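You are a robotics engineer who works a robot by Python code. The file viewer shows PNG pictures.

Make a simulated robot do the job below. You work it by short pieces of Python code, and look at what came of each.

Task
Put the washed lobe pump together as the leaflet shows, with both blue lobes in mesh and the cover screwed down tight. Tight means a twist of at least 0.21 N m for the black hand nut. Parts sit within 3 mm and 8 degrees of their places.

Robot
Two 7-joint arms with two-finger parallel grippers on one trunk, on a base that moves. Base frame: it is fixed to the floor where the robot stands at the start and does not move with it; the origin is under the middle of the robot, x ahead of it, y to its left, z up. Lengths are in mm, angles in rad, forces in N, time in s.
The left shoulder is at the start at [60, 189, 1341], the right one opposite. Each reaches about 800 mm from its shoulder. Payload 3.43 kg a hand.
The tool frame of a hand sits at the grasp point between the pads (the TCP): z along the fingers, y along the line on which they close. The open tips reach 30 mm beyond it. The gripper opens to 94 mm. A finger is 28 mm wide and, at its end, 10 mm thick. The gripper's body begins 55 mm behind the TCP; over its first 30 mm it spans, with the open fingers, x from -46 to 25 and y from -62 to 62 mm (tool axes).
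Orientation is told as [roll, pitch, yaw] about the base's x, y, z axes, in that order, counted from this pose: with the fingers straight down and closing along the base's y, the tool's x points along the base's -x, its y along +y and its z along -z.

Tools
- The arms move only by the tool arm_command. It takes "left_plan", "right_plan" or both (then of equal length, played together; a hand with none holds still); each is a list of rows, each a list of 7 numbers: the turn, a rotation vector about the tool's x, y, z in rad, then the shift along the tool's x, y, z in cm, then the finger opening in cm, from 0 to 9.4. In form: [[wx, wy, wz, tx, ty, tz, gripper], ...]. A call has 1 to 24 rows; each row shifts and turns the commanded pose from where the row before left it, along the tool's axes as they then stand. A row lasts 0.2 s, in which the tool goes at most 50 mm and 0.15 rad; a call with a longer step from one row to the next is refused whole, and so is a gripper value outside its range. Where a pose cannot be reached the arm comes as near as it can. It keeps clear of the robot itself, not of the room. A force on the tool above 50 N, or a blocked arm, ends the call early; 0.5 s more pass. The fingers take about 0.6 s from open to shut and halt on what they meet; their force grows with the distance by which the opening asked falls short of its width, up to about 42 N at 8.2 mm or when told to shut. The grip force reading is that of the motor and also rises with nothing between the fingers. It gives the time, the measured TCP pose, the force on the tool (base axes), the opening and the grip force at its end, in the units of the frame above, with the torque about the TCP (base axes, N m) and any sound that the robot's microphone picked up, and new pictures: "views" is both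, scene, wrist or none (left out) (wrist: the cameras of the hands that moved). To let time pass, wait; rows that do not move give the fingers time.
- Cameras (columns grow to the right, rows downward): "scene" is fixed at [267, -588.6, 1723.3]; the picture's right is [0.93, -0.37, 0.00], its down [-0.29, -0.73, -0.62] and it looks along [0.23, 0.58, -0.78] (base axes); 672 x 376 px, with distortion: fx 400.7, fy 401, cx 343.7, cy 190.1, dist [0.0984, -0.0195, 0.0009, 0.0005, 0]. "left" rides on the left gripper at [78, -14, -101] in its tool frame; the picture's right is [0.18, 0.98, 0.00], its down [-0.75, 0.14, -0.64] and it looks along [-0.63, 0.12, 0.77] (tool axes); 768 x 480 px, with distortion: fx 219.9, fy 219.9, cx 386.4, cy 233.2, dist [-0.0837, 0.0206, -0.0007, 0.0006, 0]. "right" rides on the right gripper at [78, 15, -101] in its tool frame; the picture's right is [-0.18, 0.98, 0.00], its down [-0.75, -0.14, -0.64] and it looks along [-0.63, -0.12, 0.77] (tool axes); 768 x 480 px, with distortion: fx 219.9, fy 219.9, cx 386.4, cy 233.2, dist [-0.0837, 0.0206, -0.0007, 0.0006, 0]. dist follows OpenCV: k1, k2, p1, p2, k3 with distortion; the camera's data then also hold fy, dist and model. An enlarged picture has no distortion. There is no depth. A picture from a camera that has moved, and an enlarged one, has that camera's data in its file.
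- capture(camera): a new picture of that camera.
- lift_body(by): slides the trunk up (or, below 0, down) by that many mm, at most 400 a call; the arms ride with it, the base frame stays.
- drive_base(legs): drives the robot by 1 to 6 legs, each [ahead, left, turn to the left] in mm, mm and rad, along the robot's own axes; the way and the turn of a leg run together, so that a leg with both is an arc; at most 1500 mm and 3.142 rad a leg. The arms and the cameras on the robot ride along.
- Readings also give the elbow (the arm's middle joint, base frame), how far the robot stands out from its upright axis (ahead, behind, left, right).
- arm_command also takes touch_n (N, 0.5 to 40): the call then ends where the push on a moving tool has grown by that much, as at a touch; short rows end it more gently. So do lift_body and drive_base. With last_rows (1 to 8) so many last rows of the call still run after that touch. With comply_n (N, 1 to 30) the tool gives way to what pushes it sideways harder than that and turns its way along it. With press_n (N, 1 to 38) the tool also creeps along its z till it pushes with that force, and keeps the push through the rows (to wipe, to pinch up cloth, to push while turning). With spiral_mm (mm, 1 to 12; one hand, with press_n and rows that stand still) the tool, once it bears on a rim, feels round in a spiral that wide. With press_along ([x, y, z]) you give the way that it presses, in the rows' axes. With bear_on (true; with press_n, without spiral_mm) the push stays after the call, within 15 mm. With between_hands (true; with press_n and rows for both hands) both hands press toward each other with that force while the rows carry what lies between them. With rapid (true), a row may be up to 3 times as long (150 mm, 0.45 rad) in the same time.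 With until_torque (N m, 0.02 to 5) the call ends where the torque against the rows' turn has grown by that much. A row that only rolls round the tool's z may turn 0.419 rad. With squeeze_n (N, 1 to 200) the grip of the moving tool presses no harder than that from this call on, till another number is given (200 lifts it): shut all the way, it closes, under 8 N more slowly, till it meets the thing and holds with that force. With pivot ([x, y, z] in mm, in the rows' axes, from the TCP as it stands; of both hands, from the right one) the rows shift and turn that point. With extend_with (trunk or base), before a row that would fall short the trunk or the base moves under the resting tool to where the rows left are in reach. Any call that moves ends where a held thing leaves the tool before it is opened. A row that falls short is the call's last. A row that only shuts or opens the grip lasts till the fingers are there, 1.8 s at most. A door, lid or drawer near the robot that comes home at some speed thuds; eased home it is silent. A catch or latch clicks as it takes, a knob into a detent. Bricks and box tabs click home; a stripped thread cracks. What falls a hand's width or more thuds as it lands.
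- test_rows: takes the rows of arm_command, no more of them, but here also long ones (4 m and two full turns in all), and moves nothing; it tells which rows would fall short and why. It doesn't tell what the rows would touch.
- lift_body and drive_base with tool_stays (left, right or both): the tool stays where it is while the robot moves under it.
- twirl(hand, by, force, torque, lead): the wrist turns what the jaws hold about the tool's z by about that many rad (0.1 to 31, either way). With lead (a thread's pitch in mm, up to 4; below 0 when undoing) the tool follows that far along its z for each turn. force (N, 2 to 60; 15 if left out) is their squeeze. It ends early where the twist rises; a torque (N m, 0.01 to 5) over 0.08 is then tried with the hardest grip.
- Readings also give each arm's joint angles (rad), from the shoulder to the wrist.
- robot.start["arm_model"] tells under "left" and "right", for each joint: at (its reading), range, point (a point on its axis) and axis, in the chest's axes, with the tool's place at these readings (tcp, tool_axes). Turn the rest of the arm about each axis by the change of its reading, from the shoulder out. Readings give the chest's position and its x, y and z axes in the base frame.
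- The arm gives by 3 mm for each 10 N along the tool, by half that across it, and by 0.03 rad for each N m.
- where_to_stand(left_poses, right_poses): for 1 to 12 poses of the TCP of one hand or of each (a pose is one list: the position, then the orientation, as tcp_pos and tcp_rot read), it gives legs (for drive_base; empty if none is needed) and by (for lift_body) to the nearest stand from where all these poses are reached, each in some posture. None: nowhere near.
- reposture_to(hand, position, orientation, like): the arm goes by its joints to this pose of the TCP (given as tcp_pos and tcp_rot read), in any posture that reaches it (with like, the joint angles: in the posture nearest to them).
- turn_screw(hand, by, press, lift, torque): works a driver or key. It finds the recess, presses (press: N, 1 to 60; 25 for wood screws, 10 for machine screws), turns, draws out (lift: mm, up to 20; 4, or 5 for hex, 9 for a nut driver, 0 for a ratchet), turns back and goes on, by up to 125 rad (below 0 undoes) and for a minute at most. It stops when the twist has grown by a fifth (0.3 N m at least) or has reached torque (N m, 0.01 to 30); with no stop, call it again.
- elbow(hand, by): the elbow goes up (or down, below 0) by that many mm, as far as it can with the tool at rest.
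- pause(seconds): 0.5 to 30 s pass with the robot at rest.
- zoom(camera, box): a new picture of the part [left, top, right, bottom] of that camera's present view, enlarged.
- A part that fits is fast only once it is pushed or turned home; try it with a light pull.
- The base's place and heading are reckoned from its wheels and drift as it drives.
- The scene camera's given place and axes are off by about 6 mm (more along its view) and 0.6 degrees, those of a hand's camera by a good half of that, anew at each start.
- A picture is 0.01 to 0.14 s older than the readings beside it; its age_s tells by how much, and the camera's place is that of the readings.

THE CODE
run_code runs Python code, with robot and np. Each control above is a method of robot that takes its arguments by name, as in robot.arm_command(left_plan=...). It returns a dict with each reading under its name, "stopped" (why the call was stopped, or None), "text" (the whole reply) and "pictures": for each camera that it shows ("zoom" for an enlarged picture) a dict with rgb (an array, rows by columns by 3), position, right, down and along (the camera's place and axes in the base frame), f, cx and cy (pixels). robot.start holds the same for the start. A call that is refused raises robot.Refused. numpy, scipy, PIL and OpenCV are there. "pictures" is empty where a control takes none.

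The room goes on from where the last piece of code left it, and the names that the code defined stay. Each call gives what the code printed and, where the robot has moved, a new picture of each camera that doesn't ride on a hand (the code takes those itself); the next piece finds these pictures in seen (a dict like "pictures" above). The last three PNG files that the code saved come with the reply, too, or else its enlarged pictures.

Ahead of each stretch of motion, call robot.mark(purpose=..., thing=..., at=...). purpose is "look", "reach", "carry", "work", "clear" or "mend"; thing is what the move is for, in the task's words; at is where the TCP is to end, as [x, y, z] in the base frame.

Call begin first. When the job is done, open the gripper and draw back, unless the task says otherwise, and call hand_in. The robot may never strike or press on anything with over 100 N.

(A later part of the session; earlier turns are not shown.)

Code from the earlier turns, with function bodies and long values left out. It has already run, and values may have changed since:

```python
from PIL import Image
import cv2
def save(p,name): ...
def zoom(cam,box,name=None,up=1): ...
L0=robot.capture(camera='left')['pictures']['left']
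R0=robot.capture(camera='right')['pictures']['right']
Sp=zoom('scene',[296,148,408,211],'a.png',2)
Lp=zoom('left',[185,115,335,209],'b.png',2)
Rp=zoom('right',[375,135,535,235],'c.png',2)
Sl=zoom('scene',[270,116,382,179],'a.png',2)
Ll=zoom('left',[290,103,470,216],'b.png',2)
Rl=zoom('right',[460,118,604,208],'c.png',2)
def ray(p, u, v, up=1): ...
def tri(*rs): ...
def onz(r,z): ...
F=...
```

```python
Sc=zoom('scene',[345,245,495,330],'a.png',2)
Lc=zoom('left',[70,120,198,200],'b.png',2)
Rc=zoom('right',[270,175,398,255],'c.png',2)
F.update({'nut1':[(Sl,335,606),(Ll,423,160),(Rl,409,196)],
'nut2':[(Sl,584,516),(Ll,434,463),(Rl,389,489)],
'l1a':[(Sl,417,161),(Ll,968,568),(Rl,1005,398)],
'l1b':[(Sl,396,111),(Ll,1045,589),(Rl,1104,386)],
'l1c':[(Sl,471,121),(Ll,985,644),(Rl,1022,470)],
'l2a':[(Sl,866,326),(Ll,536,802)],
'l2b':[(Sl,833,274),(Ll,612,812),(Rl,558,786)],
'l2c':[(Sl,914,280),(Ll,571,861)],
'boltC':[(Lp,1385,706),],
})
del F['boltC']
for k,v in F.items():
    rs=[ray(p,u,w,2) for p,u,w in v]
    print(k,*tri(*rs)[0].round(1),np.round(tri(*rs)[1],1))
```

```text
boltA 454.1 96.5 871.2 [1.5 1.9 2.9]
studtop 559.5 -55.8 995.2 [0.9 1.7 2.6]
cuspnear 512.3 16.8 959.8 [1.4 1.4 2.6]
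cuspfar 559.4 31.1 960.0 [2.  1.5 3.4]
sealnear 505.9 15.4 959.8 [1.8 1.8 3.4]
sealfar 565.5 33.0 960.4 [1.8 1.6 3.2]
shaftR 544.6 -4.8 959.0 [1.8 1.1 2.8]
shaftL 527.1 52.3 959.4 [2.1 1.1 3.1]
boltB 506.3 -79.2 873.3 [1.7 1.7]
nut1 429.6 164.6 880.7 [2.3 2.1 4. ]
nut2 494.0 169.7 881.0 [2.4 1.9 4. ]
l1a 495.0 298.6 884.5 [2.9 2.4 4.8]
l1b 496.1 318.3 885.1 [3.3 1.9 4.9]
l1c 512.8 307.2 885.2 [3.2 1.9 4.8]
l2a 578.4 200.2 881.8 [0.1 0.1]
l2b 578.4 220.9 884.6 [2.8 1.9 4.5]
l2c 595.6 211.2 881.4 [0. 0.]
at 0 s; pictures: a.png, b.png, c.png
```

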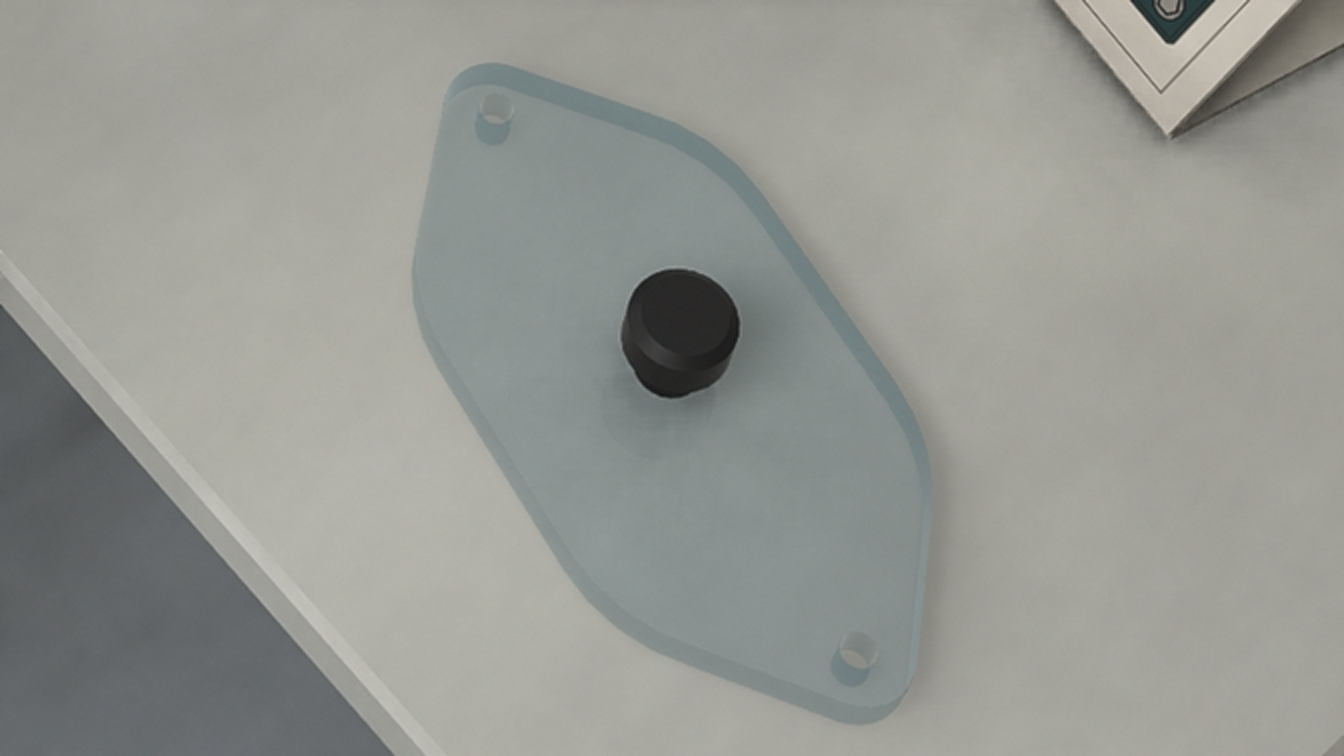

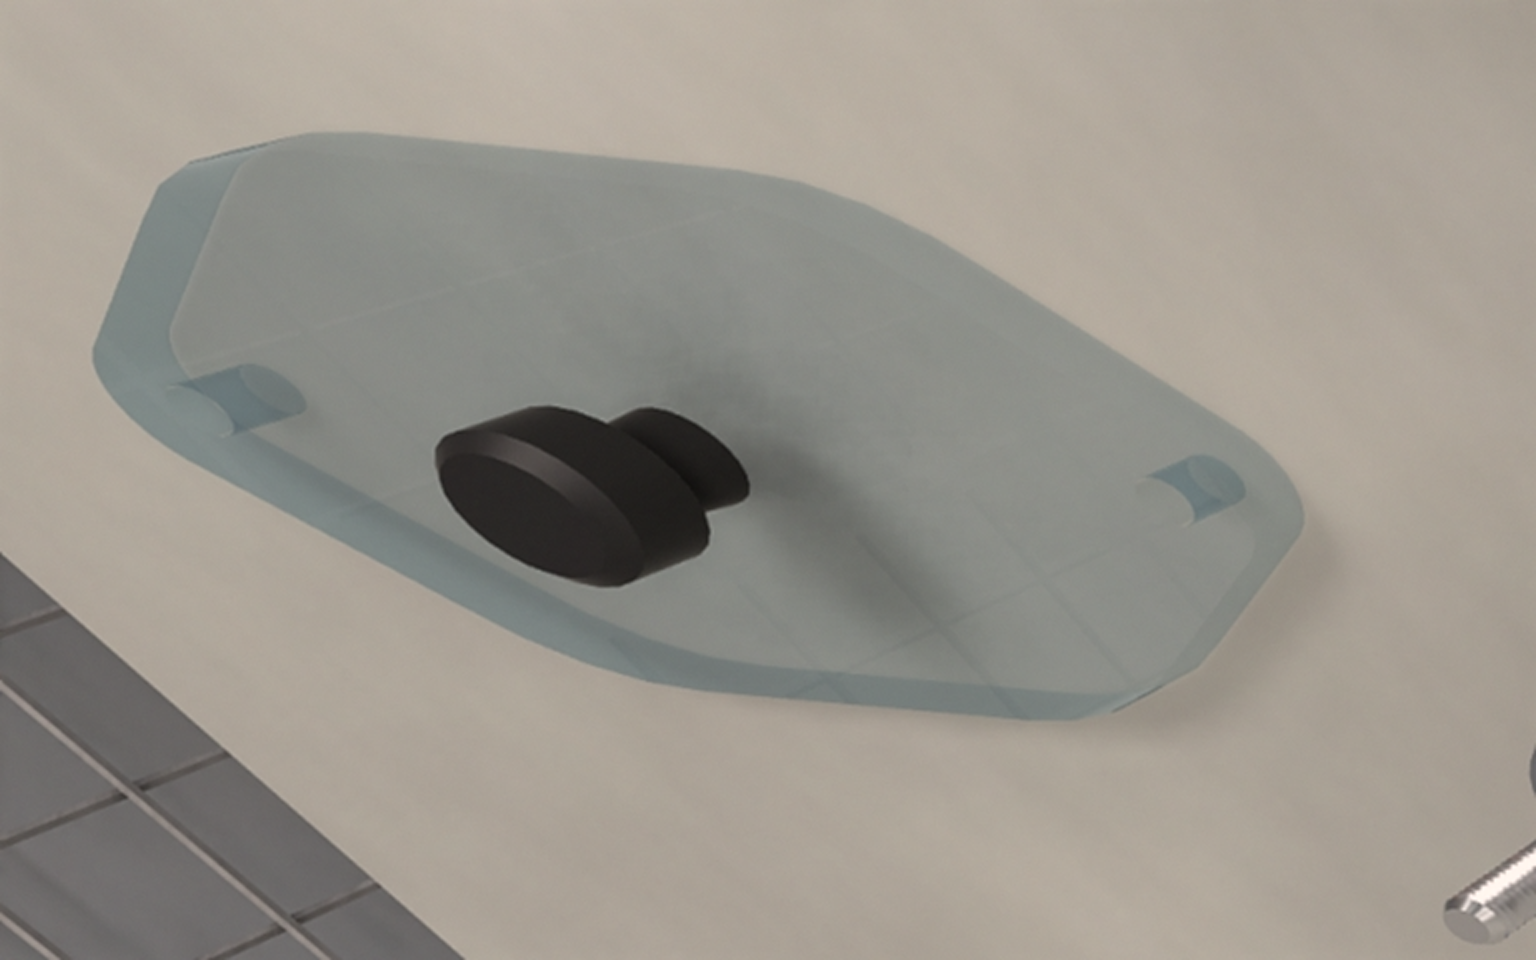

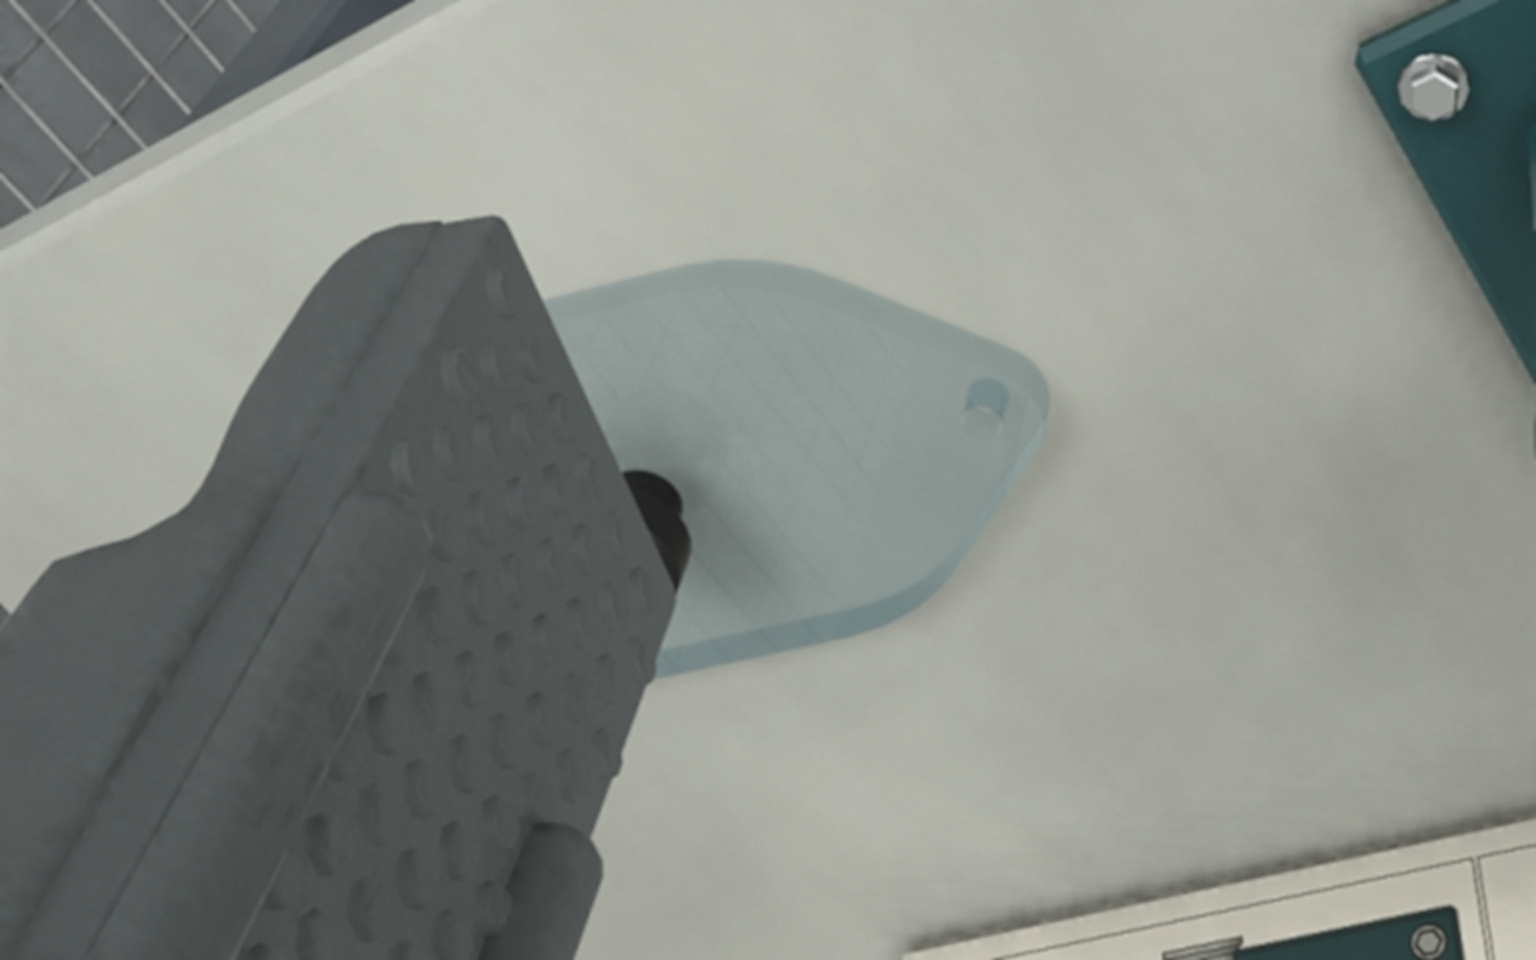

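```python
from scipy.optimize import least_squares
from scipy.spatial.transform import Rotation as Rot
for p in (Sp,Sl,Sc): p['cam']='scene'
for p in (Lp,Ll,Lc,L0): p['cam']='left'
for p in (Rp,Rl,Rc,R0): p['cam']='right'
_zoom0=zoom
def zoom(cam,box,name=None,up=2):
    p=_zoom0(cam,box,name,up); p['cam']=cam; return p
CAL={c:np.zeros(6) for c in ('scene','left','right')}
def pose(p,cal=None):
    cal=CAL if cal is None else cal
    R=np.array([p['right'],p['down'],p['along']],float).T
    U,_,Vt=np.linalg.svd(R); R=U@Vt
    c=cal[p['cam']]
    return np.array(p['position'],float)+R@c[:3]+p.get('dpos',0), R@Rot.from_rotvec(c[3:]).as_matrix()
def proj(p,X,up=1,cal=None):
    o,R=pose(p,cal); q=(np.atleast_2d(X)-o)@R
    x=q[:,0]/q[:,2]; y=q[:,1]/q[:,2]
    if p.get('dist') is not None:
        k1,k2,p1,p2,k3=p['dist']; r2=x*x+y*y; s=1+k1*r2+k2*r2**2+k3*r2**3
        x,y=x*s+2*p1*x*y+p2*(r2+2*x*x), y*s+p1*(r2+2*y*y)+2*p2*x*y
    uv=np.c_[x*p['f']+p['cx'],y*p.get('fy',p['f'])+p['cy']]
    return (uv+0.5)*up-0.5
def ray(p,u,v,up=2):
    u=(u+0.5)/up-0.5; v=(v+0.5)/up-0.5
    if p.get('dist') is not None:
        K=np.array([[p['f'],0,p['cx']],[0,p.get('fy',p['f']),p['cy']],[0,0,1]])
        x,y=cv2.undistortPointsIter(np.array([[[u,v]]],float),K,np.array(p['dist']),None,None,(3,100,1e-10))[0,0]
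    else: x=(u-p['cx'])/p['f']; y=(v-p['cy'])/p['f']
    o,R=pose(p); d=R@np.array([x,y,1]); return o,d/np.linalg.norm(d)
F.update({'cvh1':[(Sc,496,108),(Lc,1164,503),(Rc,983,423)],'cvh1b':[(Sc,492,129),(Lc,1215,479),(Rc,988,395)],
'cvh2':[(Sc,859,650),(Lc,199,411)],'cvh2b':[(Sc,851,668),(Lc,272,390)],'knob':[(Sc,685,310),(Lc,531,516)]})
F['boltB'].append((Rc,1434,95))
F['boltA']+= [(Ll,115,208),(Rl,55,357)]
def bundle(F,levels,verbose=True):
    names=list(F); X0=np.array([tri(*[ray(p,u,v) for p,u,v in F[k]])[0] for k in names])
    def unpack(x): return {c:x[6*i:6*i+6]*np.array([1,1,1,.001,.001,.001]) for i,c in enumerate(('scene','left','right'))}, x[18:].reshape(-1,3)
    def res(x):
        cal,X=unpack(x); r=[]
        for k,Xk in zip(names,X):
            for p,u,v in F[k]: r+=list((proj(p,Xk,2,cal)[0]-[u,v])/p.get('sig',2.0))
        for g in levels:
            z=np.array([X[names.index(k),2] for k in g]); r+=list((z-z.mean())/0.2)
        r+=list(x[0:6]/[3.5,3.5,6,6,6,6])+list(x[6:12]/[2,2,3,3.5,3.5,3.5])+list(x[12:18]/[2,2,3,3.5,3.5,3.5])
        return np.array(r)
    s=least_squares(res,np.r_[np.zeros(18),X0.ravel()],loss='soft_l1')
    cal,X=unpack(s.x)
    if verbose:
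        for c in cal: print(c,cal[c][:3],cal[c][3:]*1000)
        for k,Xk in zip(names,X): print(k,Xk,[round(float(np.linalg.norm(proj(p,Xk,2,cal)[0]-[u,v])),1) for p,u,v in F[k]])
    return cal,dict(zip(names,X))
levels=[['boltA','boltB'],['cuspnear','cuspfar'],['sealnear','sealfar'],['shaftR','shaftL'],['nut1','nut2'],['l1a','l1b','l1c','l2a','l2b','l2c'],['cvh1','cvh2'],['cvh1b','cvh2b']]
CAL,P=bundle(F,levels)
def ortho(p,c,z,half=(60,60),s=8):
    # top-down view: up is +x, left is +y
    xs=c[0]+half[0]-(np.arange(int(2*half[0]*s))+.5)/s; ys=c[1]+half[1]-(np.arange(int(2*half[1]*s))+.5)/s
    XX,YY=np.meshgrid(xs,ys,indexing='ij'); uv=proj(p,np.c_[XX.ravel(),YY.ravel(),np.full(XX.size,z)]).astype(np.float32)
    return cv2.remap(p['rgb'],uv[:,0].reshape(XX.shape),uv[:,1].reshape(XX.shape),cv2.INTER_CUBIC)
pc=(P['cuspnear']+P['cuspfar'])/2
Image.fromarray(np.vstack([ortho(p,pc,pc[2],(60,110),5) for p in (Sp,Lp)])).save('a.png')
c1=(P['l1a']+P['l1b']+P['l1c'])/3;c2=(P['l2a']+P['l2b']+P['l2c'])/3
Image.fromarray(np.vstack([np.hstack([ortho(p,c,c[2],(50,50),5) for p in (Sl,Ll,Rl)]) for c in (c1,c2)])).save('b.png')
print(pc,c1,c2)
```

```text
scene [-0.26 -1.03 -0.35] [ 1.97 -0.81  1.81]
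left [ 0.17  0.66 -0.53] [-2.1  -6.69 -1.87]
right [-0.54 -0.72  1.19] [ 1.28 -2.04 -6.27]
boltA [452.44  94.26 876.35] [3.2, 0.3, 1.7, 0.6, 1.0]
studtop [557.26 -56.46 999.36] [2.1, 1.5, 0.5]
cuspnear [510.3   15.56 964.19] [0.6, 0.6, 1.7]
cuspfar [557.11  29.87 964.2 ] [1.6, 0.7, 1.0]
sealnear [503.83  14.16 964.37] [1.5, 1.5, 2.3]
sealfar [563.28  31.67 964.43] [0.8, 0.3, 0.6]
shaftR [542.32  -5.84 963.48] [1.6, 2.5, 0.9]
shaftL [525.1   50.84 963.52] [1.5, 3.2, 0.8]
boltB [505.22 -81.4  876.37] [0.5, 1.0, 1.6]
nut1 [428.14 161.92 885.93] [1.0, 0.8, 0.5]
nut2 [492.02 167.05 885.95] [0.2, 0.5, 0.4]
l1a [492.95 294.6  889.54] [0.8, 1.8, 0.9]
l1b [494.08 314.51 889.57] [0.3, 1.4, 1.1]
l1c [510.74 303.47 889.57] [1.2, 0.5, 0.4]
l2a [576.33 197.79 889.54] [0.1, 0.1]
l2b [575.62 217.73 889.54] [0.4, 0.4, 0.4]
l2c [593.14 208.41 889.52] [0.8, 1.0]
cvh1 [ 566.93 -194.68  875.26] [0.7, 1.4, 0.8]
cvh1b [ 566.98 -194.84  863.53] [1.1, 0.4, 0.5]
cvh2 [ 581.05 -359.78  875.17] [0.8, 0.5]
cvh2b [ 581.25 -359.83  863.44] [0.7, 0.5]
knob [ 573.97 -276.34  903.81] [1.9, 1.2]
[533.71  22.71 964.2 ] [499.26 304.19 889.56] [581.7  207.98 889.53]
at 0 s; pictures: a.png, b.png
```

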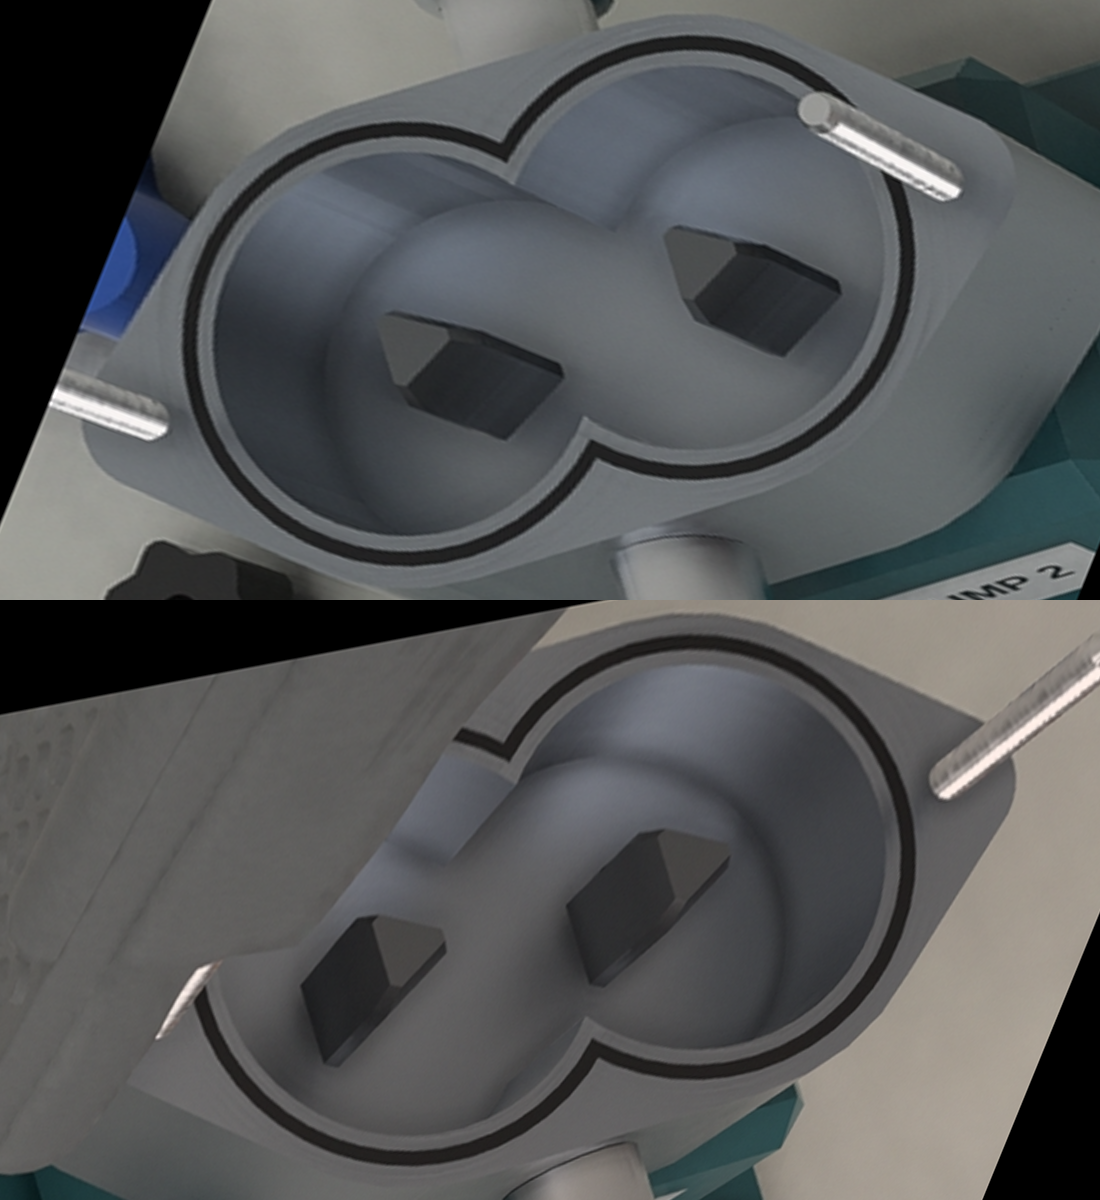

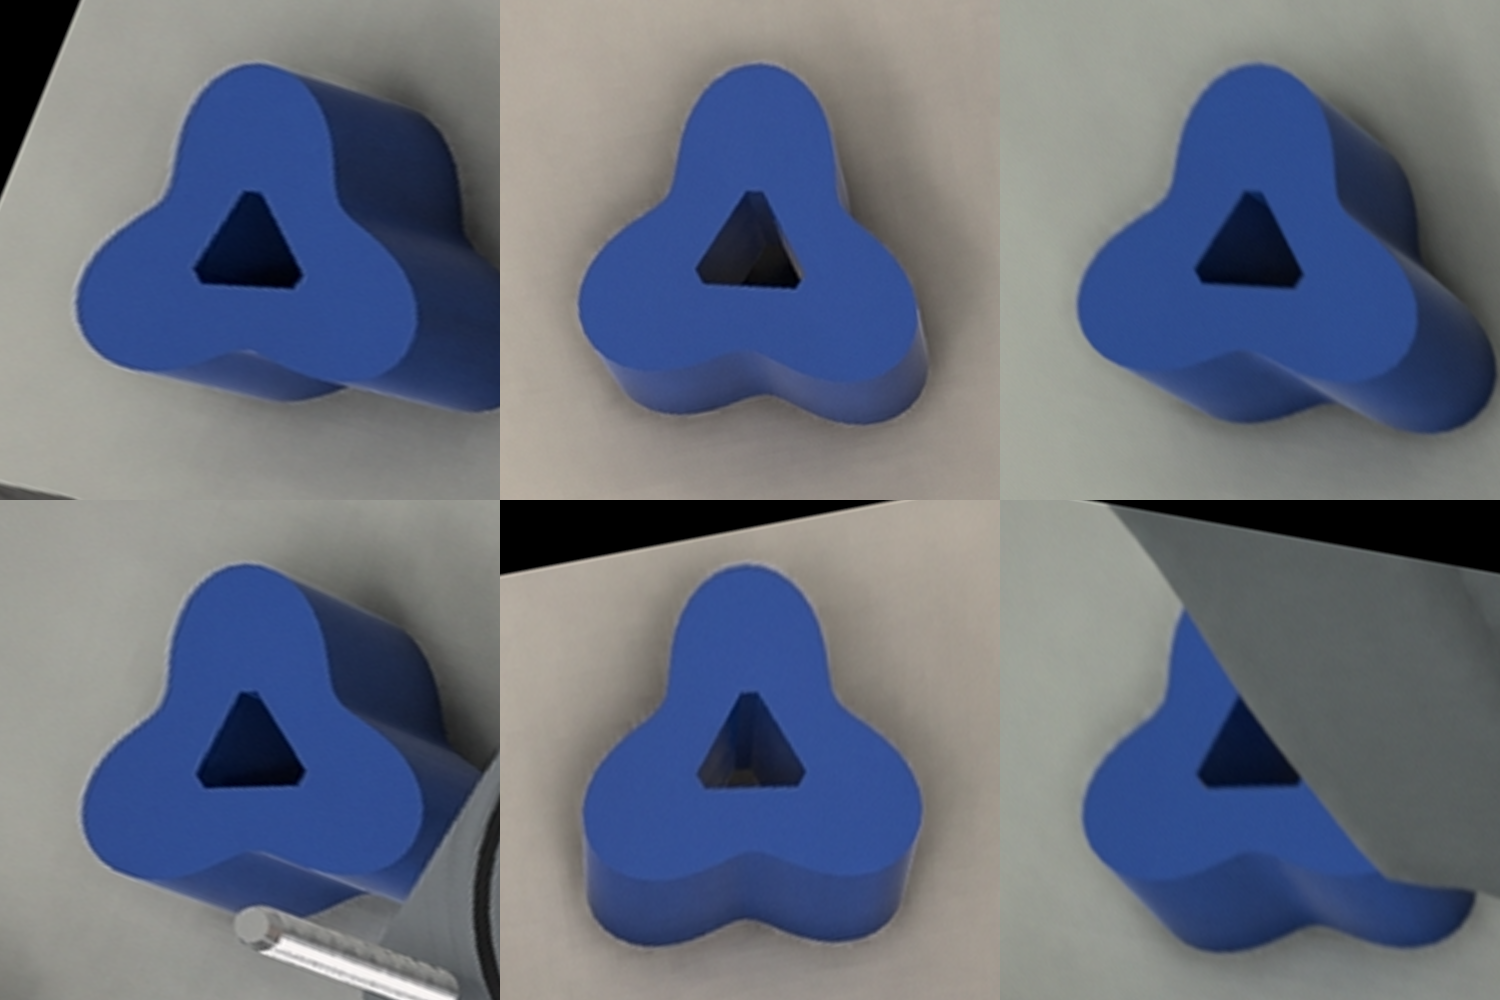

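```python
def capture(cam):
    p=robot.capture(camera=cam)['pictures'][cam]; p['cam']=cam; return p
def zoomat(cam,X,k=6,name=None,up=2):
    f=capture(cam); H,W=f['rgb'].shape[:2]
    u,v=proj(f,np.array(X,float))[0]; w=W/k;h=H/k
    u=np.clip(u,w/2,W-w/2); v=np.clip(v,h/2,H-h/2)
    return zoom(cam,[u-w/2,v-h/2,u+w/2,v+h/2],name,up)
S1=zoomat('scene',pc-[0,0,10],12,'a.png'); L1=zoomat('left',pc-[0,0,10],12,'b.png'); R1=zoomat('right',pc-[0,0,10],12,'c.png')
print([(p['f'],p['rgb'].shape) for p in (S1,L1,R1)])
```

```text
[(4814.3, (378, 672, 3)), (2367.0, (480, 768, 3)), (2430.2, (480, 768, 3))]
at 0 s; pictures: a.png, b.png, c.png
```

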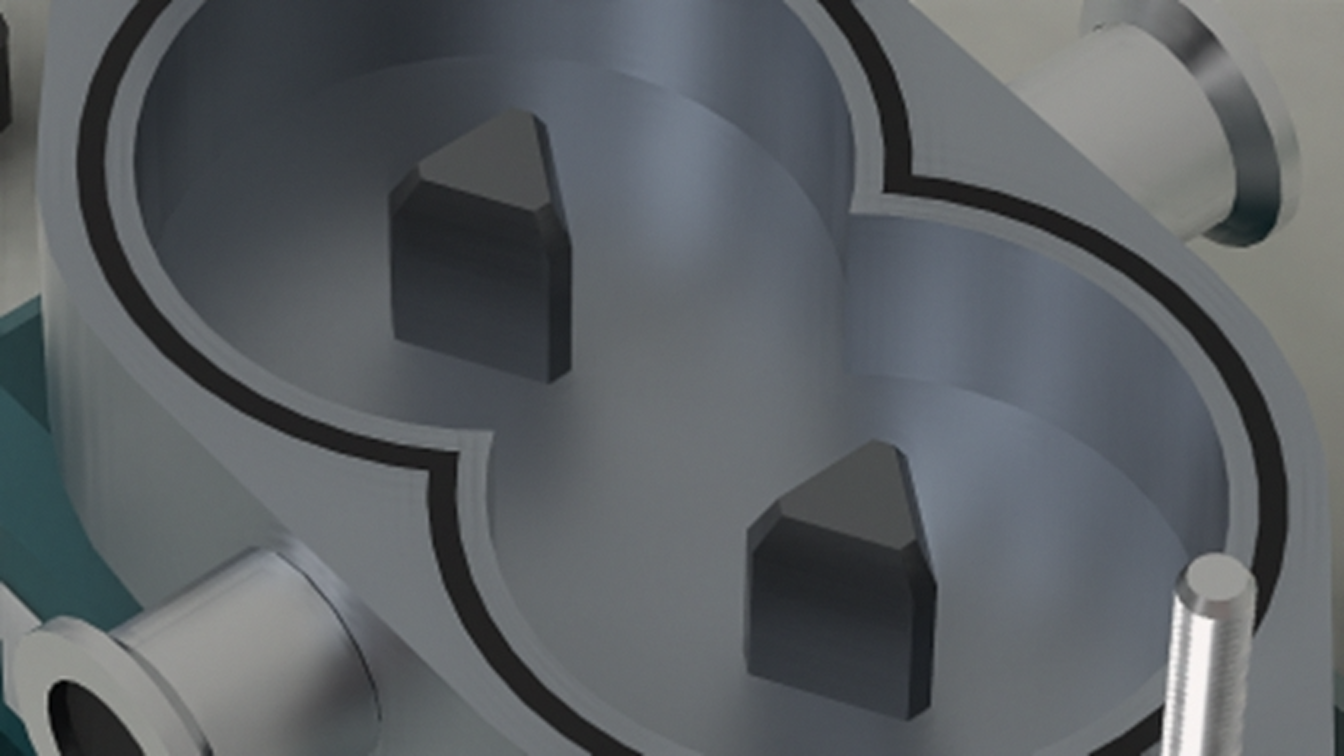

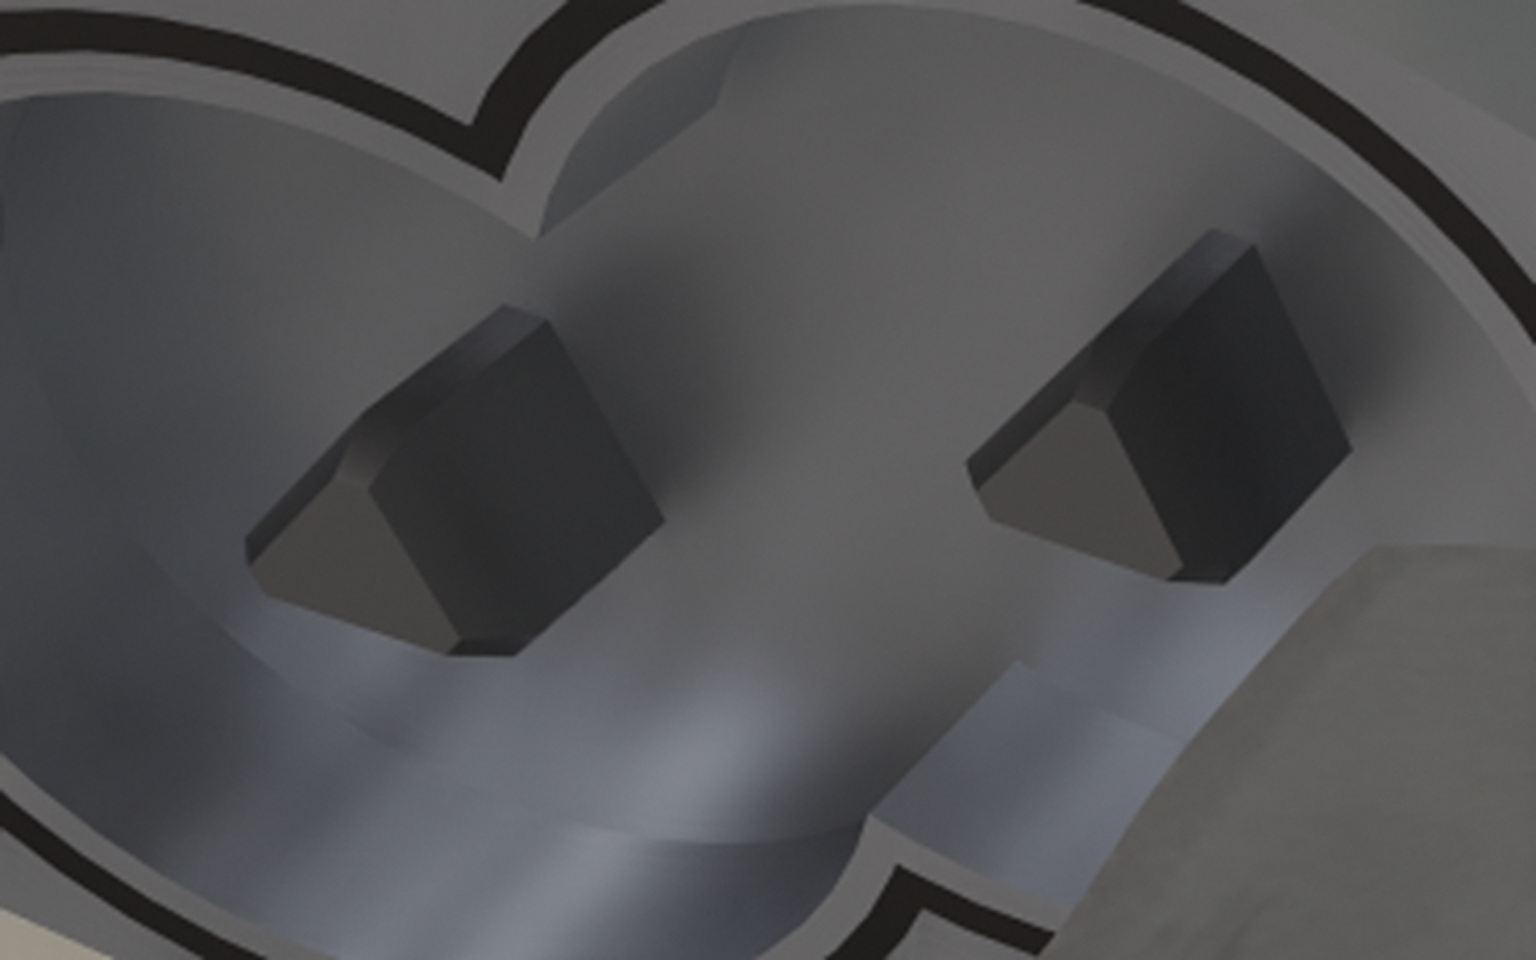

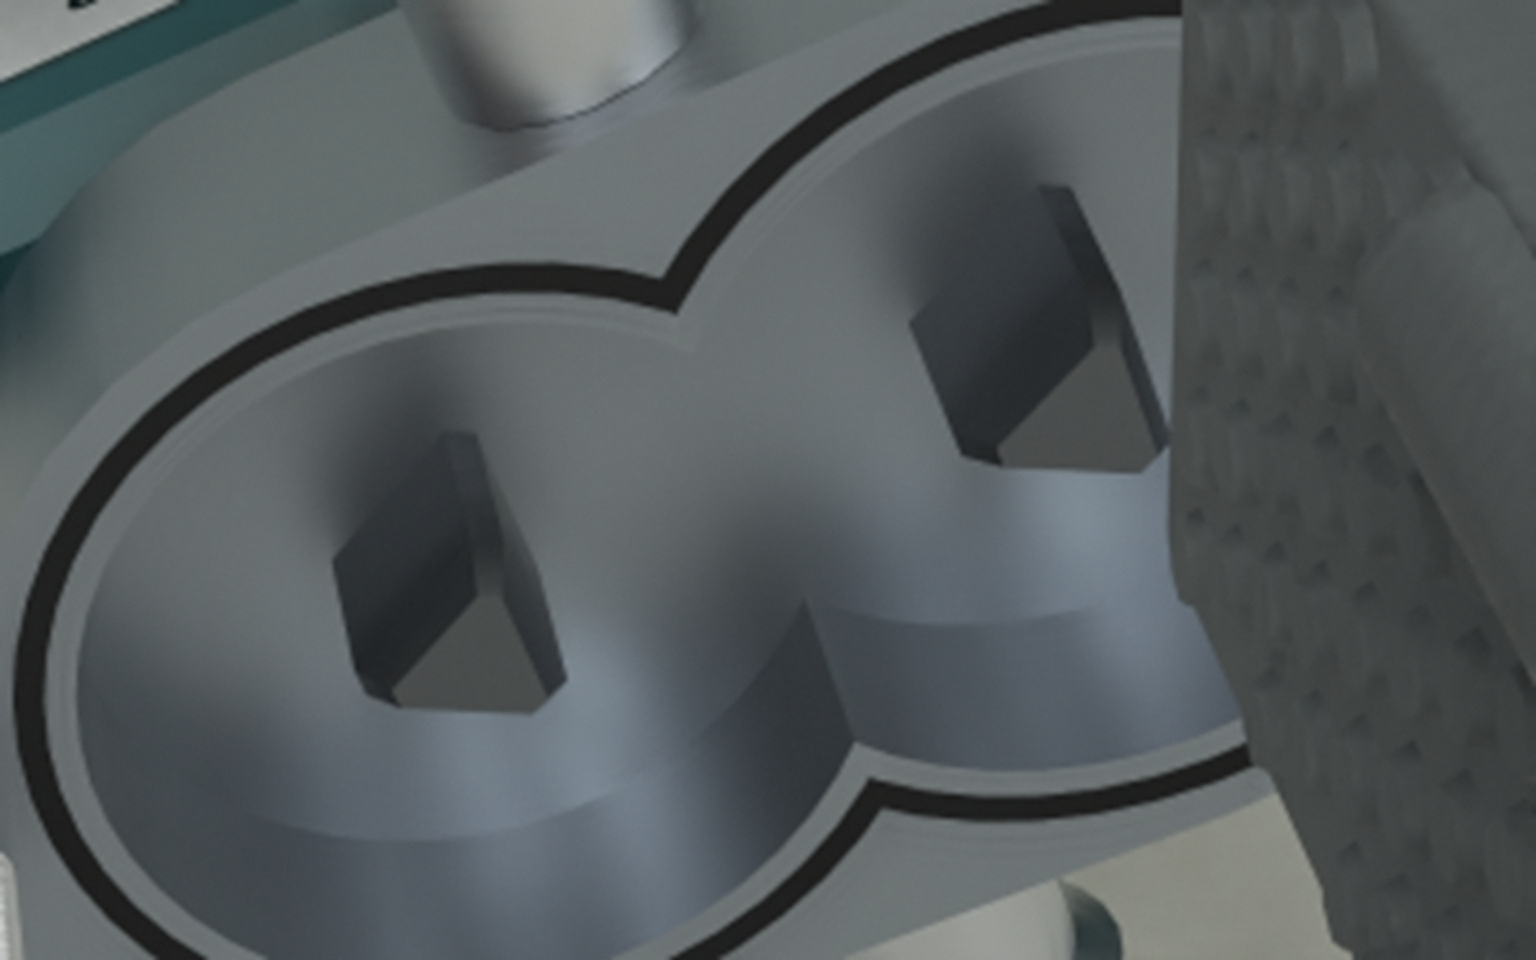

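```python
from scipy.ndimage import map_coordinates, gaussian_filter
def find_edges(p,X,T,rng=4,sign=0,cal=None,ch=None):
    """X pts, T tangent; returns edge uv, normal, strength. normal = left-hand of the projected outward direction"""
    uv=proj(p,X,1,cal); t=proj(p,X+0.05*T,1,cal)-uv; t/=np.linalg.norm(t,axis=1)[:,None]
    n=np.c_[t[:,1],-t[:,0]]
    if 'fl' not in p: p['fl']=gaussian_filter(p['rgb'].astype(np.float32),(0.6,0.6,0))
    im=p['fl']; s=np.arange(-rng,rng+.01,0.25)
    prof=0
    for k in (-1,0,1):
        U=uv[:,None,:]+s[None,:,None]*n[:,None,:]+k*t[:,None,:]
        prof=prof+np.stack([map_coordinates(im[...,c],[U[...,1],U[...,0]],order=1,mode='nearest') for c in range(3)],-1)/3
    g=np.gradient(gaussian_filter(prof,(0,1.5,0),mode='nearest'),axis=1)*4
    if ch is not None: g=(g@np.array(ch,float)); g=np.abs(g) if np.all(sign==0) else g*np.reshape(sign,(-1,1))
    else: g=np.linalg.norm(g,axis=-1)
    i=np.argmax(g,1); ok=(i>0)&(i<len(s)-1); i=np.clip(i,1,len(s)-2); a=np.arange(len(i))
    y0,y1,y2=g[a,i-1],g[a,i],g[a,i+1]; d=s[i]+0.25*np.clip(0.5*(y0-y2)/(y0-2*y1+y2-1e-9),-1,1)
    H,W=im.shape[:2]; ok&=(uv[:,0]>rng+1)&(uv[:,0]<W-rng-2)&(uv[:,1]>rng+1)&(uv[:,1]<H-rng-2)
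    return uv+d[:,None]*n,n,y1*ok
def fit(model,x0,views,free=None,rngs=(5,3,2,2),thr=4,verbose=True,mask=None):
    x=np.array(x0,float); free=list(range(len(x))) if free is None else list(free)
    for rg in rngs:
        X,T=model(x); obs=[]
        for p in views:
            e,n,st=find_edges(p,X,T,rg); ok=st>thr
            if mask is not None: ok&=mask(p,X,T,e,n)
            obs.append((p,ok,e[ok],n[ok]))
        def res(y):
            xx=x.copy(); xx[free]=y; X,_=model(xx)
            return np.concatenate([((proj(p,X[ok])-e)*n).sum(1) for p,ok,e,n in obs if ok.any()])
        s=least_squares(res,x[free],loss='cauchy',f_scale=0.4,diff_step=None); x[free]=s.x
    if verbose: print(np.round(x,2),'n',[int(o[1].sum()) for o in obs],'med',round(float(np.median(np.abs(s.fun))),2))
    return x
def arc(c,r,z,a0=0,a1=2*np.pi,n=60):
    a=np.linspace(a0,a1,n,endpoint=False)
    return np.c_[c[0]+r*np.cos(a),c[1]+r*np.sin(a),np.full(n,z)],np.c_[-np.sin(a),np.cos(a),0*a]
def cat(L): return np.vstack([l[0] for l in L]),np.vstack([l[1] for l in L])
def dirv(deg): a=np.radians(deg); return np.array([np.cos(a),np.sin(a)])
def seal(x): # cx,cy,z,angle(deg of axis toward left shaft),half distance,ri,ro
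    L=[]
    for s in (0,180):
        c=x[:2]+x[4]*dirv(x[3]+s); a=np.radians(x[3]+s)
        for r in x[5:7]: L.append(arc(c,r,x[2],a-2.2,a+2.2,80))
    return cat(L)
def hexa(c,z,ang,rin,rc,n=10,corners=True):
    L=[]
    hl=(rc-rin*0.5)/np.sin(np.pi/3)
    for k in range(3):
        d=dirv(ang+60+120*k); t=np.array([-d[1],d[0]]); s=np.linspace(-.85,.85,n)*hl
        L.append((np.c_[c[:2]+rin*d+s[:,None]*t,np.full(n,z)],np.tile(np.r_[t,0],(n,1))))
        if corners:
            d=dirv(ang+120*k); t=np.array([-d[1],d[0]]); s=np.array([-.4,.4])
            L.append((np.c_[c[:2]+rc*d+s[:,None]*t,np.full(2,z)],np.tile(np.r_[t,0],(2,1))))
    return cat(L)
def hexm(x): return hexa(x[:2],x[2],x[3],x[4],x[5],16)
def overlay(p,Xs,name,up=2,crop=None):
    im=cv2.resize(p['rgb'],None,fx=up,fy=up,interpolation=cv2.INTER_CUBIC)
    cols=[(255,0,0),(0,255,0),(255,255,0),(0,255,255),(255,0,255)]
    for j,X in enumerate(Xs):
        for u,v in proj(p,X,up):
            if abs(u)<1e4 and abs(v)<1e4: cv2.circle(im,(int(u*16),int(v*16)),20,cols[j%5],-1,cv2.LINE_AA,4)
    if name: Image.fromarray(im).save(name)
    return im
xs=fit(seal,[pc[0],pc[1],964.4,107,29.6,41.6,44.4],[Sp,Lp,Rp,S1,L1,R1],rngs=(2,2,2))
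shL=fit(hexm,[525.1,50.84,963.5,47+30,4.8,8.5],[S1,L1,R1],rngs=(3,),verbose=False)
for nm,pts in (('L',[(522,110),(419,171),(543,207)]),('R',[(885,441),(780,506),(909,545)])):
    Q=np.array([onz(ray(S1,*q),963.5) for q in pts]); c=Q.mean(0); ang=np.degrees(np.arctan2(*(Q-c)[:,1::-1].T)); print(nm,c,ang,np.linalg.norm(Q-c,axis=1))
    r=fit(hexm,[c[0],c[1],963.5,ang[0],5.3,8.5],[S1,L1,R1],rngs=(4,3,2,2),thr=2)
    globals()['sh'+nm]=r
h1=fit(hexm,[*c1,-3.5,7.4,11.6],[Sl,Ll,Rl]); h2=fit(hexm,[*c2,2,7.4,11.6],[Sl,Ll])
overlay(S1,[seal(xs)[0],hexm(shL)[0],hexm(shR)[0]],'a.png');overlay(L1,[seal(xs)[0],hexm(shL)[0],hexm(shR)[0]],'b.png')
# chamber floor, shaft base
fl=tri(ray(L1,1018,660),ray(R1,805,598)); print('floor',fl)
for q in [(550,383),(571,370),(395,338)]: print(onz(ray(S1,*q),fl[0][2])[:2]-shL[:2], np.linalg.norm(onz(ray(S1,*q),fl[0][2])[:2]-shL[:2]))
print('stud L top',onz(ray(Sl,738,333),999.4))
```

```text
[533.5   22.78 964.47 106.77  29.9   41.44  44.44] n [320, 250, 248, 197, 80, 174] med 0.21
L [524.84  51.19 963.5 ] [ 46.9  166.6  -73.07] [8.11 8.14 8.16]
[524.82  51.38 963.5   46.68   5.06   8.06] n [53, 54, 54] med 0.18
R [542.23  -6.08 963.5 ] [ 46.68 166.42 -73.62] [8.2  8.17 8.22]
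[542.16  -5.87 963.35  46.74   5.05   8.04] n [54, 54, 54] med 0.13
[499.15 303.91 889.9   -3.25   7.26  11.63] n [54, 54, 54] med 0.05
[581.52 207.81 889.63   1.49   7.29  11.69] n [54, 54] med 0.09
floor (array([556.66,  29.88, 938.8 ]), [0.2015697221788459, 0.201569722178659])
[  1.95 -11.36] 11.524954050529882
[  4.75 -10.49] 11.51548281413944
[-11.18   0.88] 11.210690781804674
stud L top [509.67 102.57 999.4 ]
at 0 s; pictures: a.png, b.png
```

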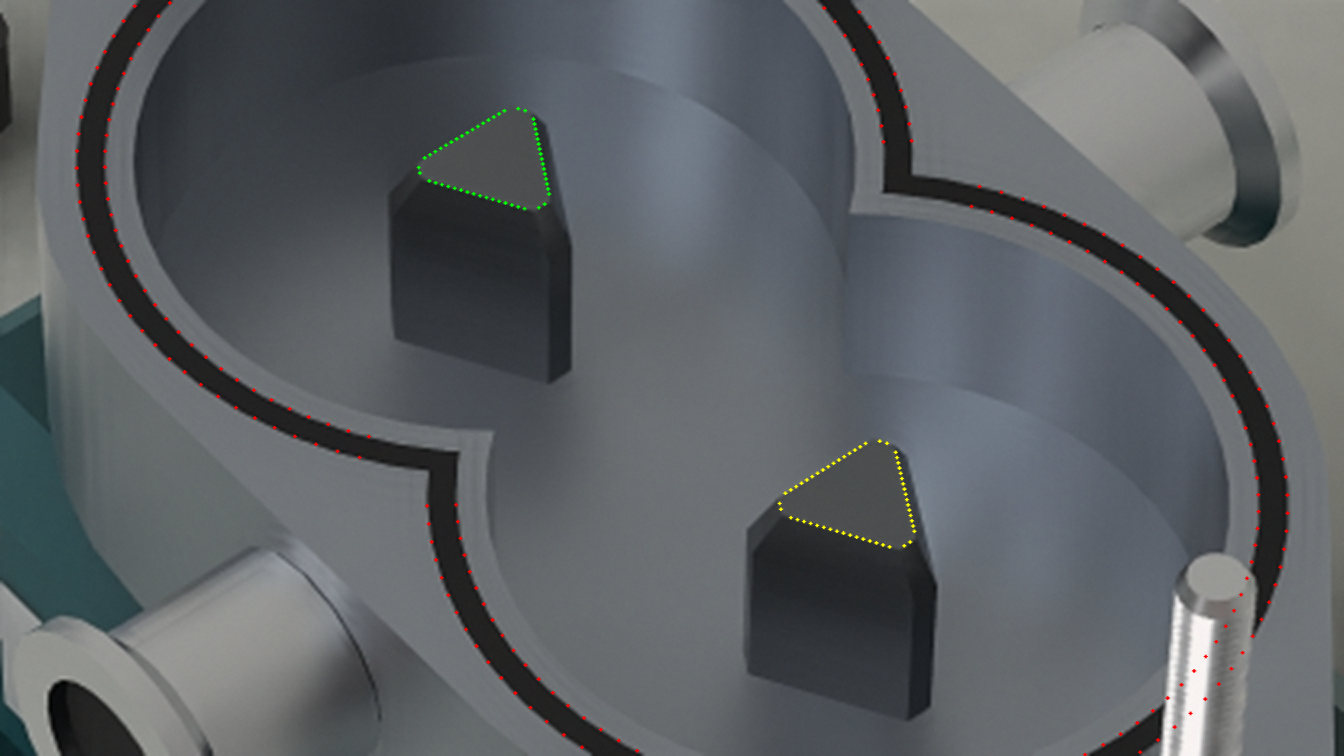

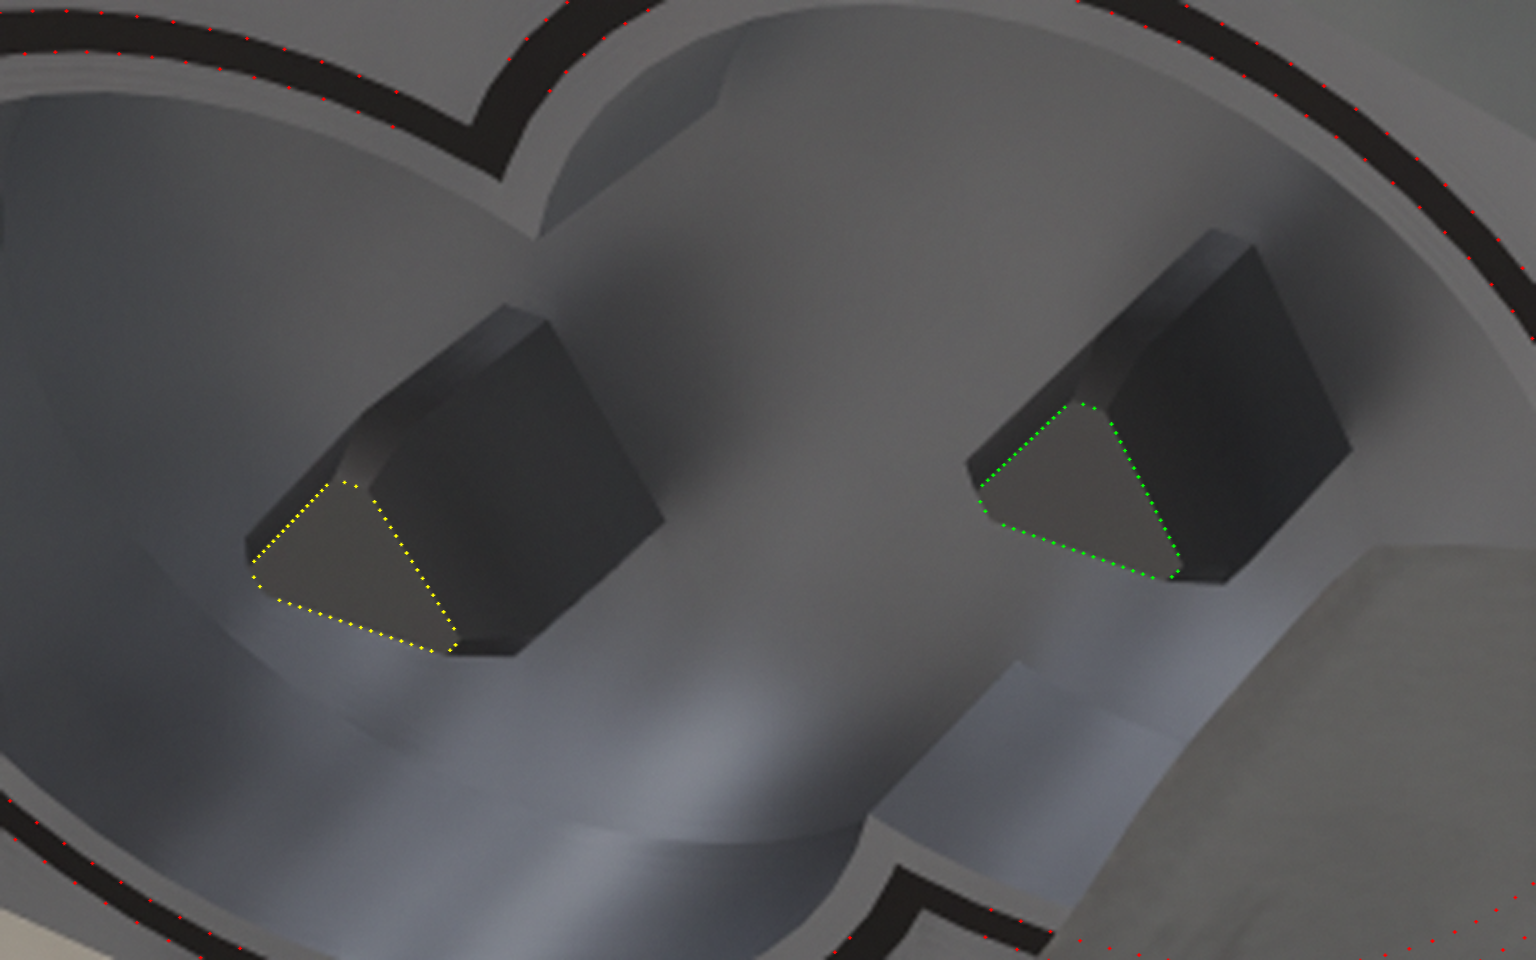

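```python
def prof(th,co): return sum(c*np.cos(3*k*th) for k,c in enumerate(co))
def lobe_out(c,z,ang,co,n=150):
    th=np.linspace(0,2*np.pi,n,endpoint=False); a=th+np.radians(ang)
    r=prof(th,co); r2=prof(th+1e-3,co)
    X=np.c_[c[0]+r*np.cos(a),c[1]+r*np.sin(a),np.full(n,z)]; X2=np.c_[c[0]+r2*np.cos(a+1e-3),c[1]+r2*np.sin(a+1e-3),np.full(n,z)]
    T=X2-X; return X,T/np.linalg.norm(T,axis=1)[:,None]
Lh1=zoomat('left',h1[:3],10); Sh1=zoomat('scene',h1[:3]-[0,0,10],10); Rh1=zoomat('right',h1[:3],10)
m=lambda x: lobe_out(h1[:2],h1[2],h1[3],x)
CO=fit(m,[29.5,8.3,-0.6,0,0,0,0],[Ll,Sl,Rl],rngs=(5,4,3,2))
CO=fit(m,CO,[Lh1,Sh1,Rh1],rngs=(4,3,2))
def facing(p,X,T,e=None,n=None):
    o,_=pose(p); N=np.c_[T[:,1],-T[:,0],0*T[:,0]]; d=o-X; d/=np.linalg.norm(d,axis=1)[:,None]; return (N*d).sum(1)>0.08
zb=fit(lambda x: lobe_out(h1[:2],x[0],h1[3],CO+np.r_[x[1],np.zeros(len(CO)-1)]),[864.5,0],[Lh1,Sh1,Rh1],mask=facing)
overlay(Sh1,[m(CO)[0],lobe_out(h1[:2],zb[0],h1[3],CO)[0]],'a.png')
Xo=lobe_out([0,0],0,0,CO,3600)[0]; print('tip',Xo[:,0].max(),'valley',prof(np.pi,CO))
for hw in (8,10,12,13,14): print(hw,Xo[np.abs(Xo[:,1])<hw,0].min())
R0m=np.diag([-1.,1,-1])
def Rrpy(rpy): return Rot.from_euler('xyz',rpy).as_matrix()@R0m
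def Ryaw(deg): return Rrpy([0,0,np.radians(deg)])
rad=np.radians
lp=[[499,304,908,0,0,rad(27)],[581,208,908,0,0,rad(31)],[525,51,995,0,0,rad(-43)],[542,-6,995,0,0,rad(-43)],[428,162,900,0,0,0],[509,102,1060,0,0,0],[557,-57,1010,0,0,0],[557,-57,1060,0,0,0]]
rp=[[574,-277,912,0,0,rad(5)],[533,23,1010,0,0,rad(17)],[533,23,1070,0,0,rad(17)]]
print(robot.where_to_stand(left_poses=lp,right_poses=rp)['text'])
```

```text
[28.71  8.54  0.03 -0.03  0.    0.    0.  ] n [150, 150, 150] med 0.16
[28.66  8.6   0.02 -0.   -0.    0.   -0.  ] n [150, 150, 150] med 0.24
[864.66  -0.15] n [53, 75, 76] med 0.28
tip 37.27685323511058 valley 20.074431392490464
8 -22.718969789350734
10 -23.519597678173504
12 -24.18279958482886
13 -24.469445638181025
14 -24.72468147704179
legs: [[150.0, -75.0, 0.0]]
by: -100.0
at 0 s; pictures: scene, a.png
```

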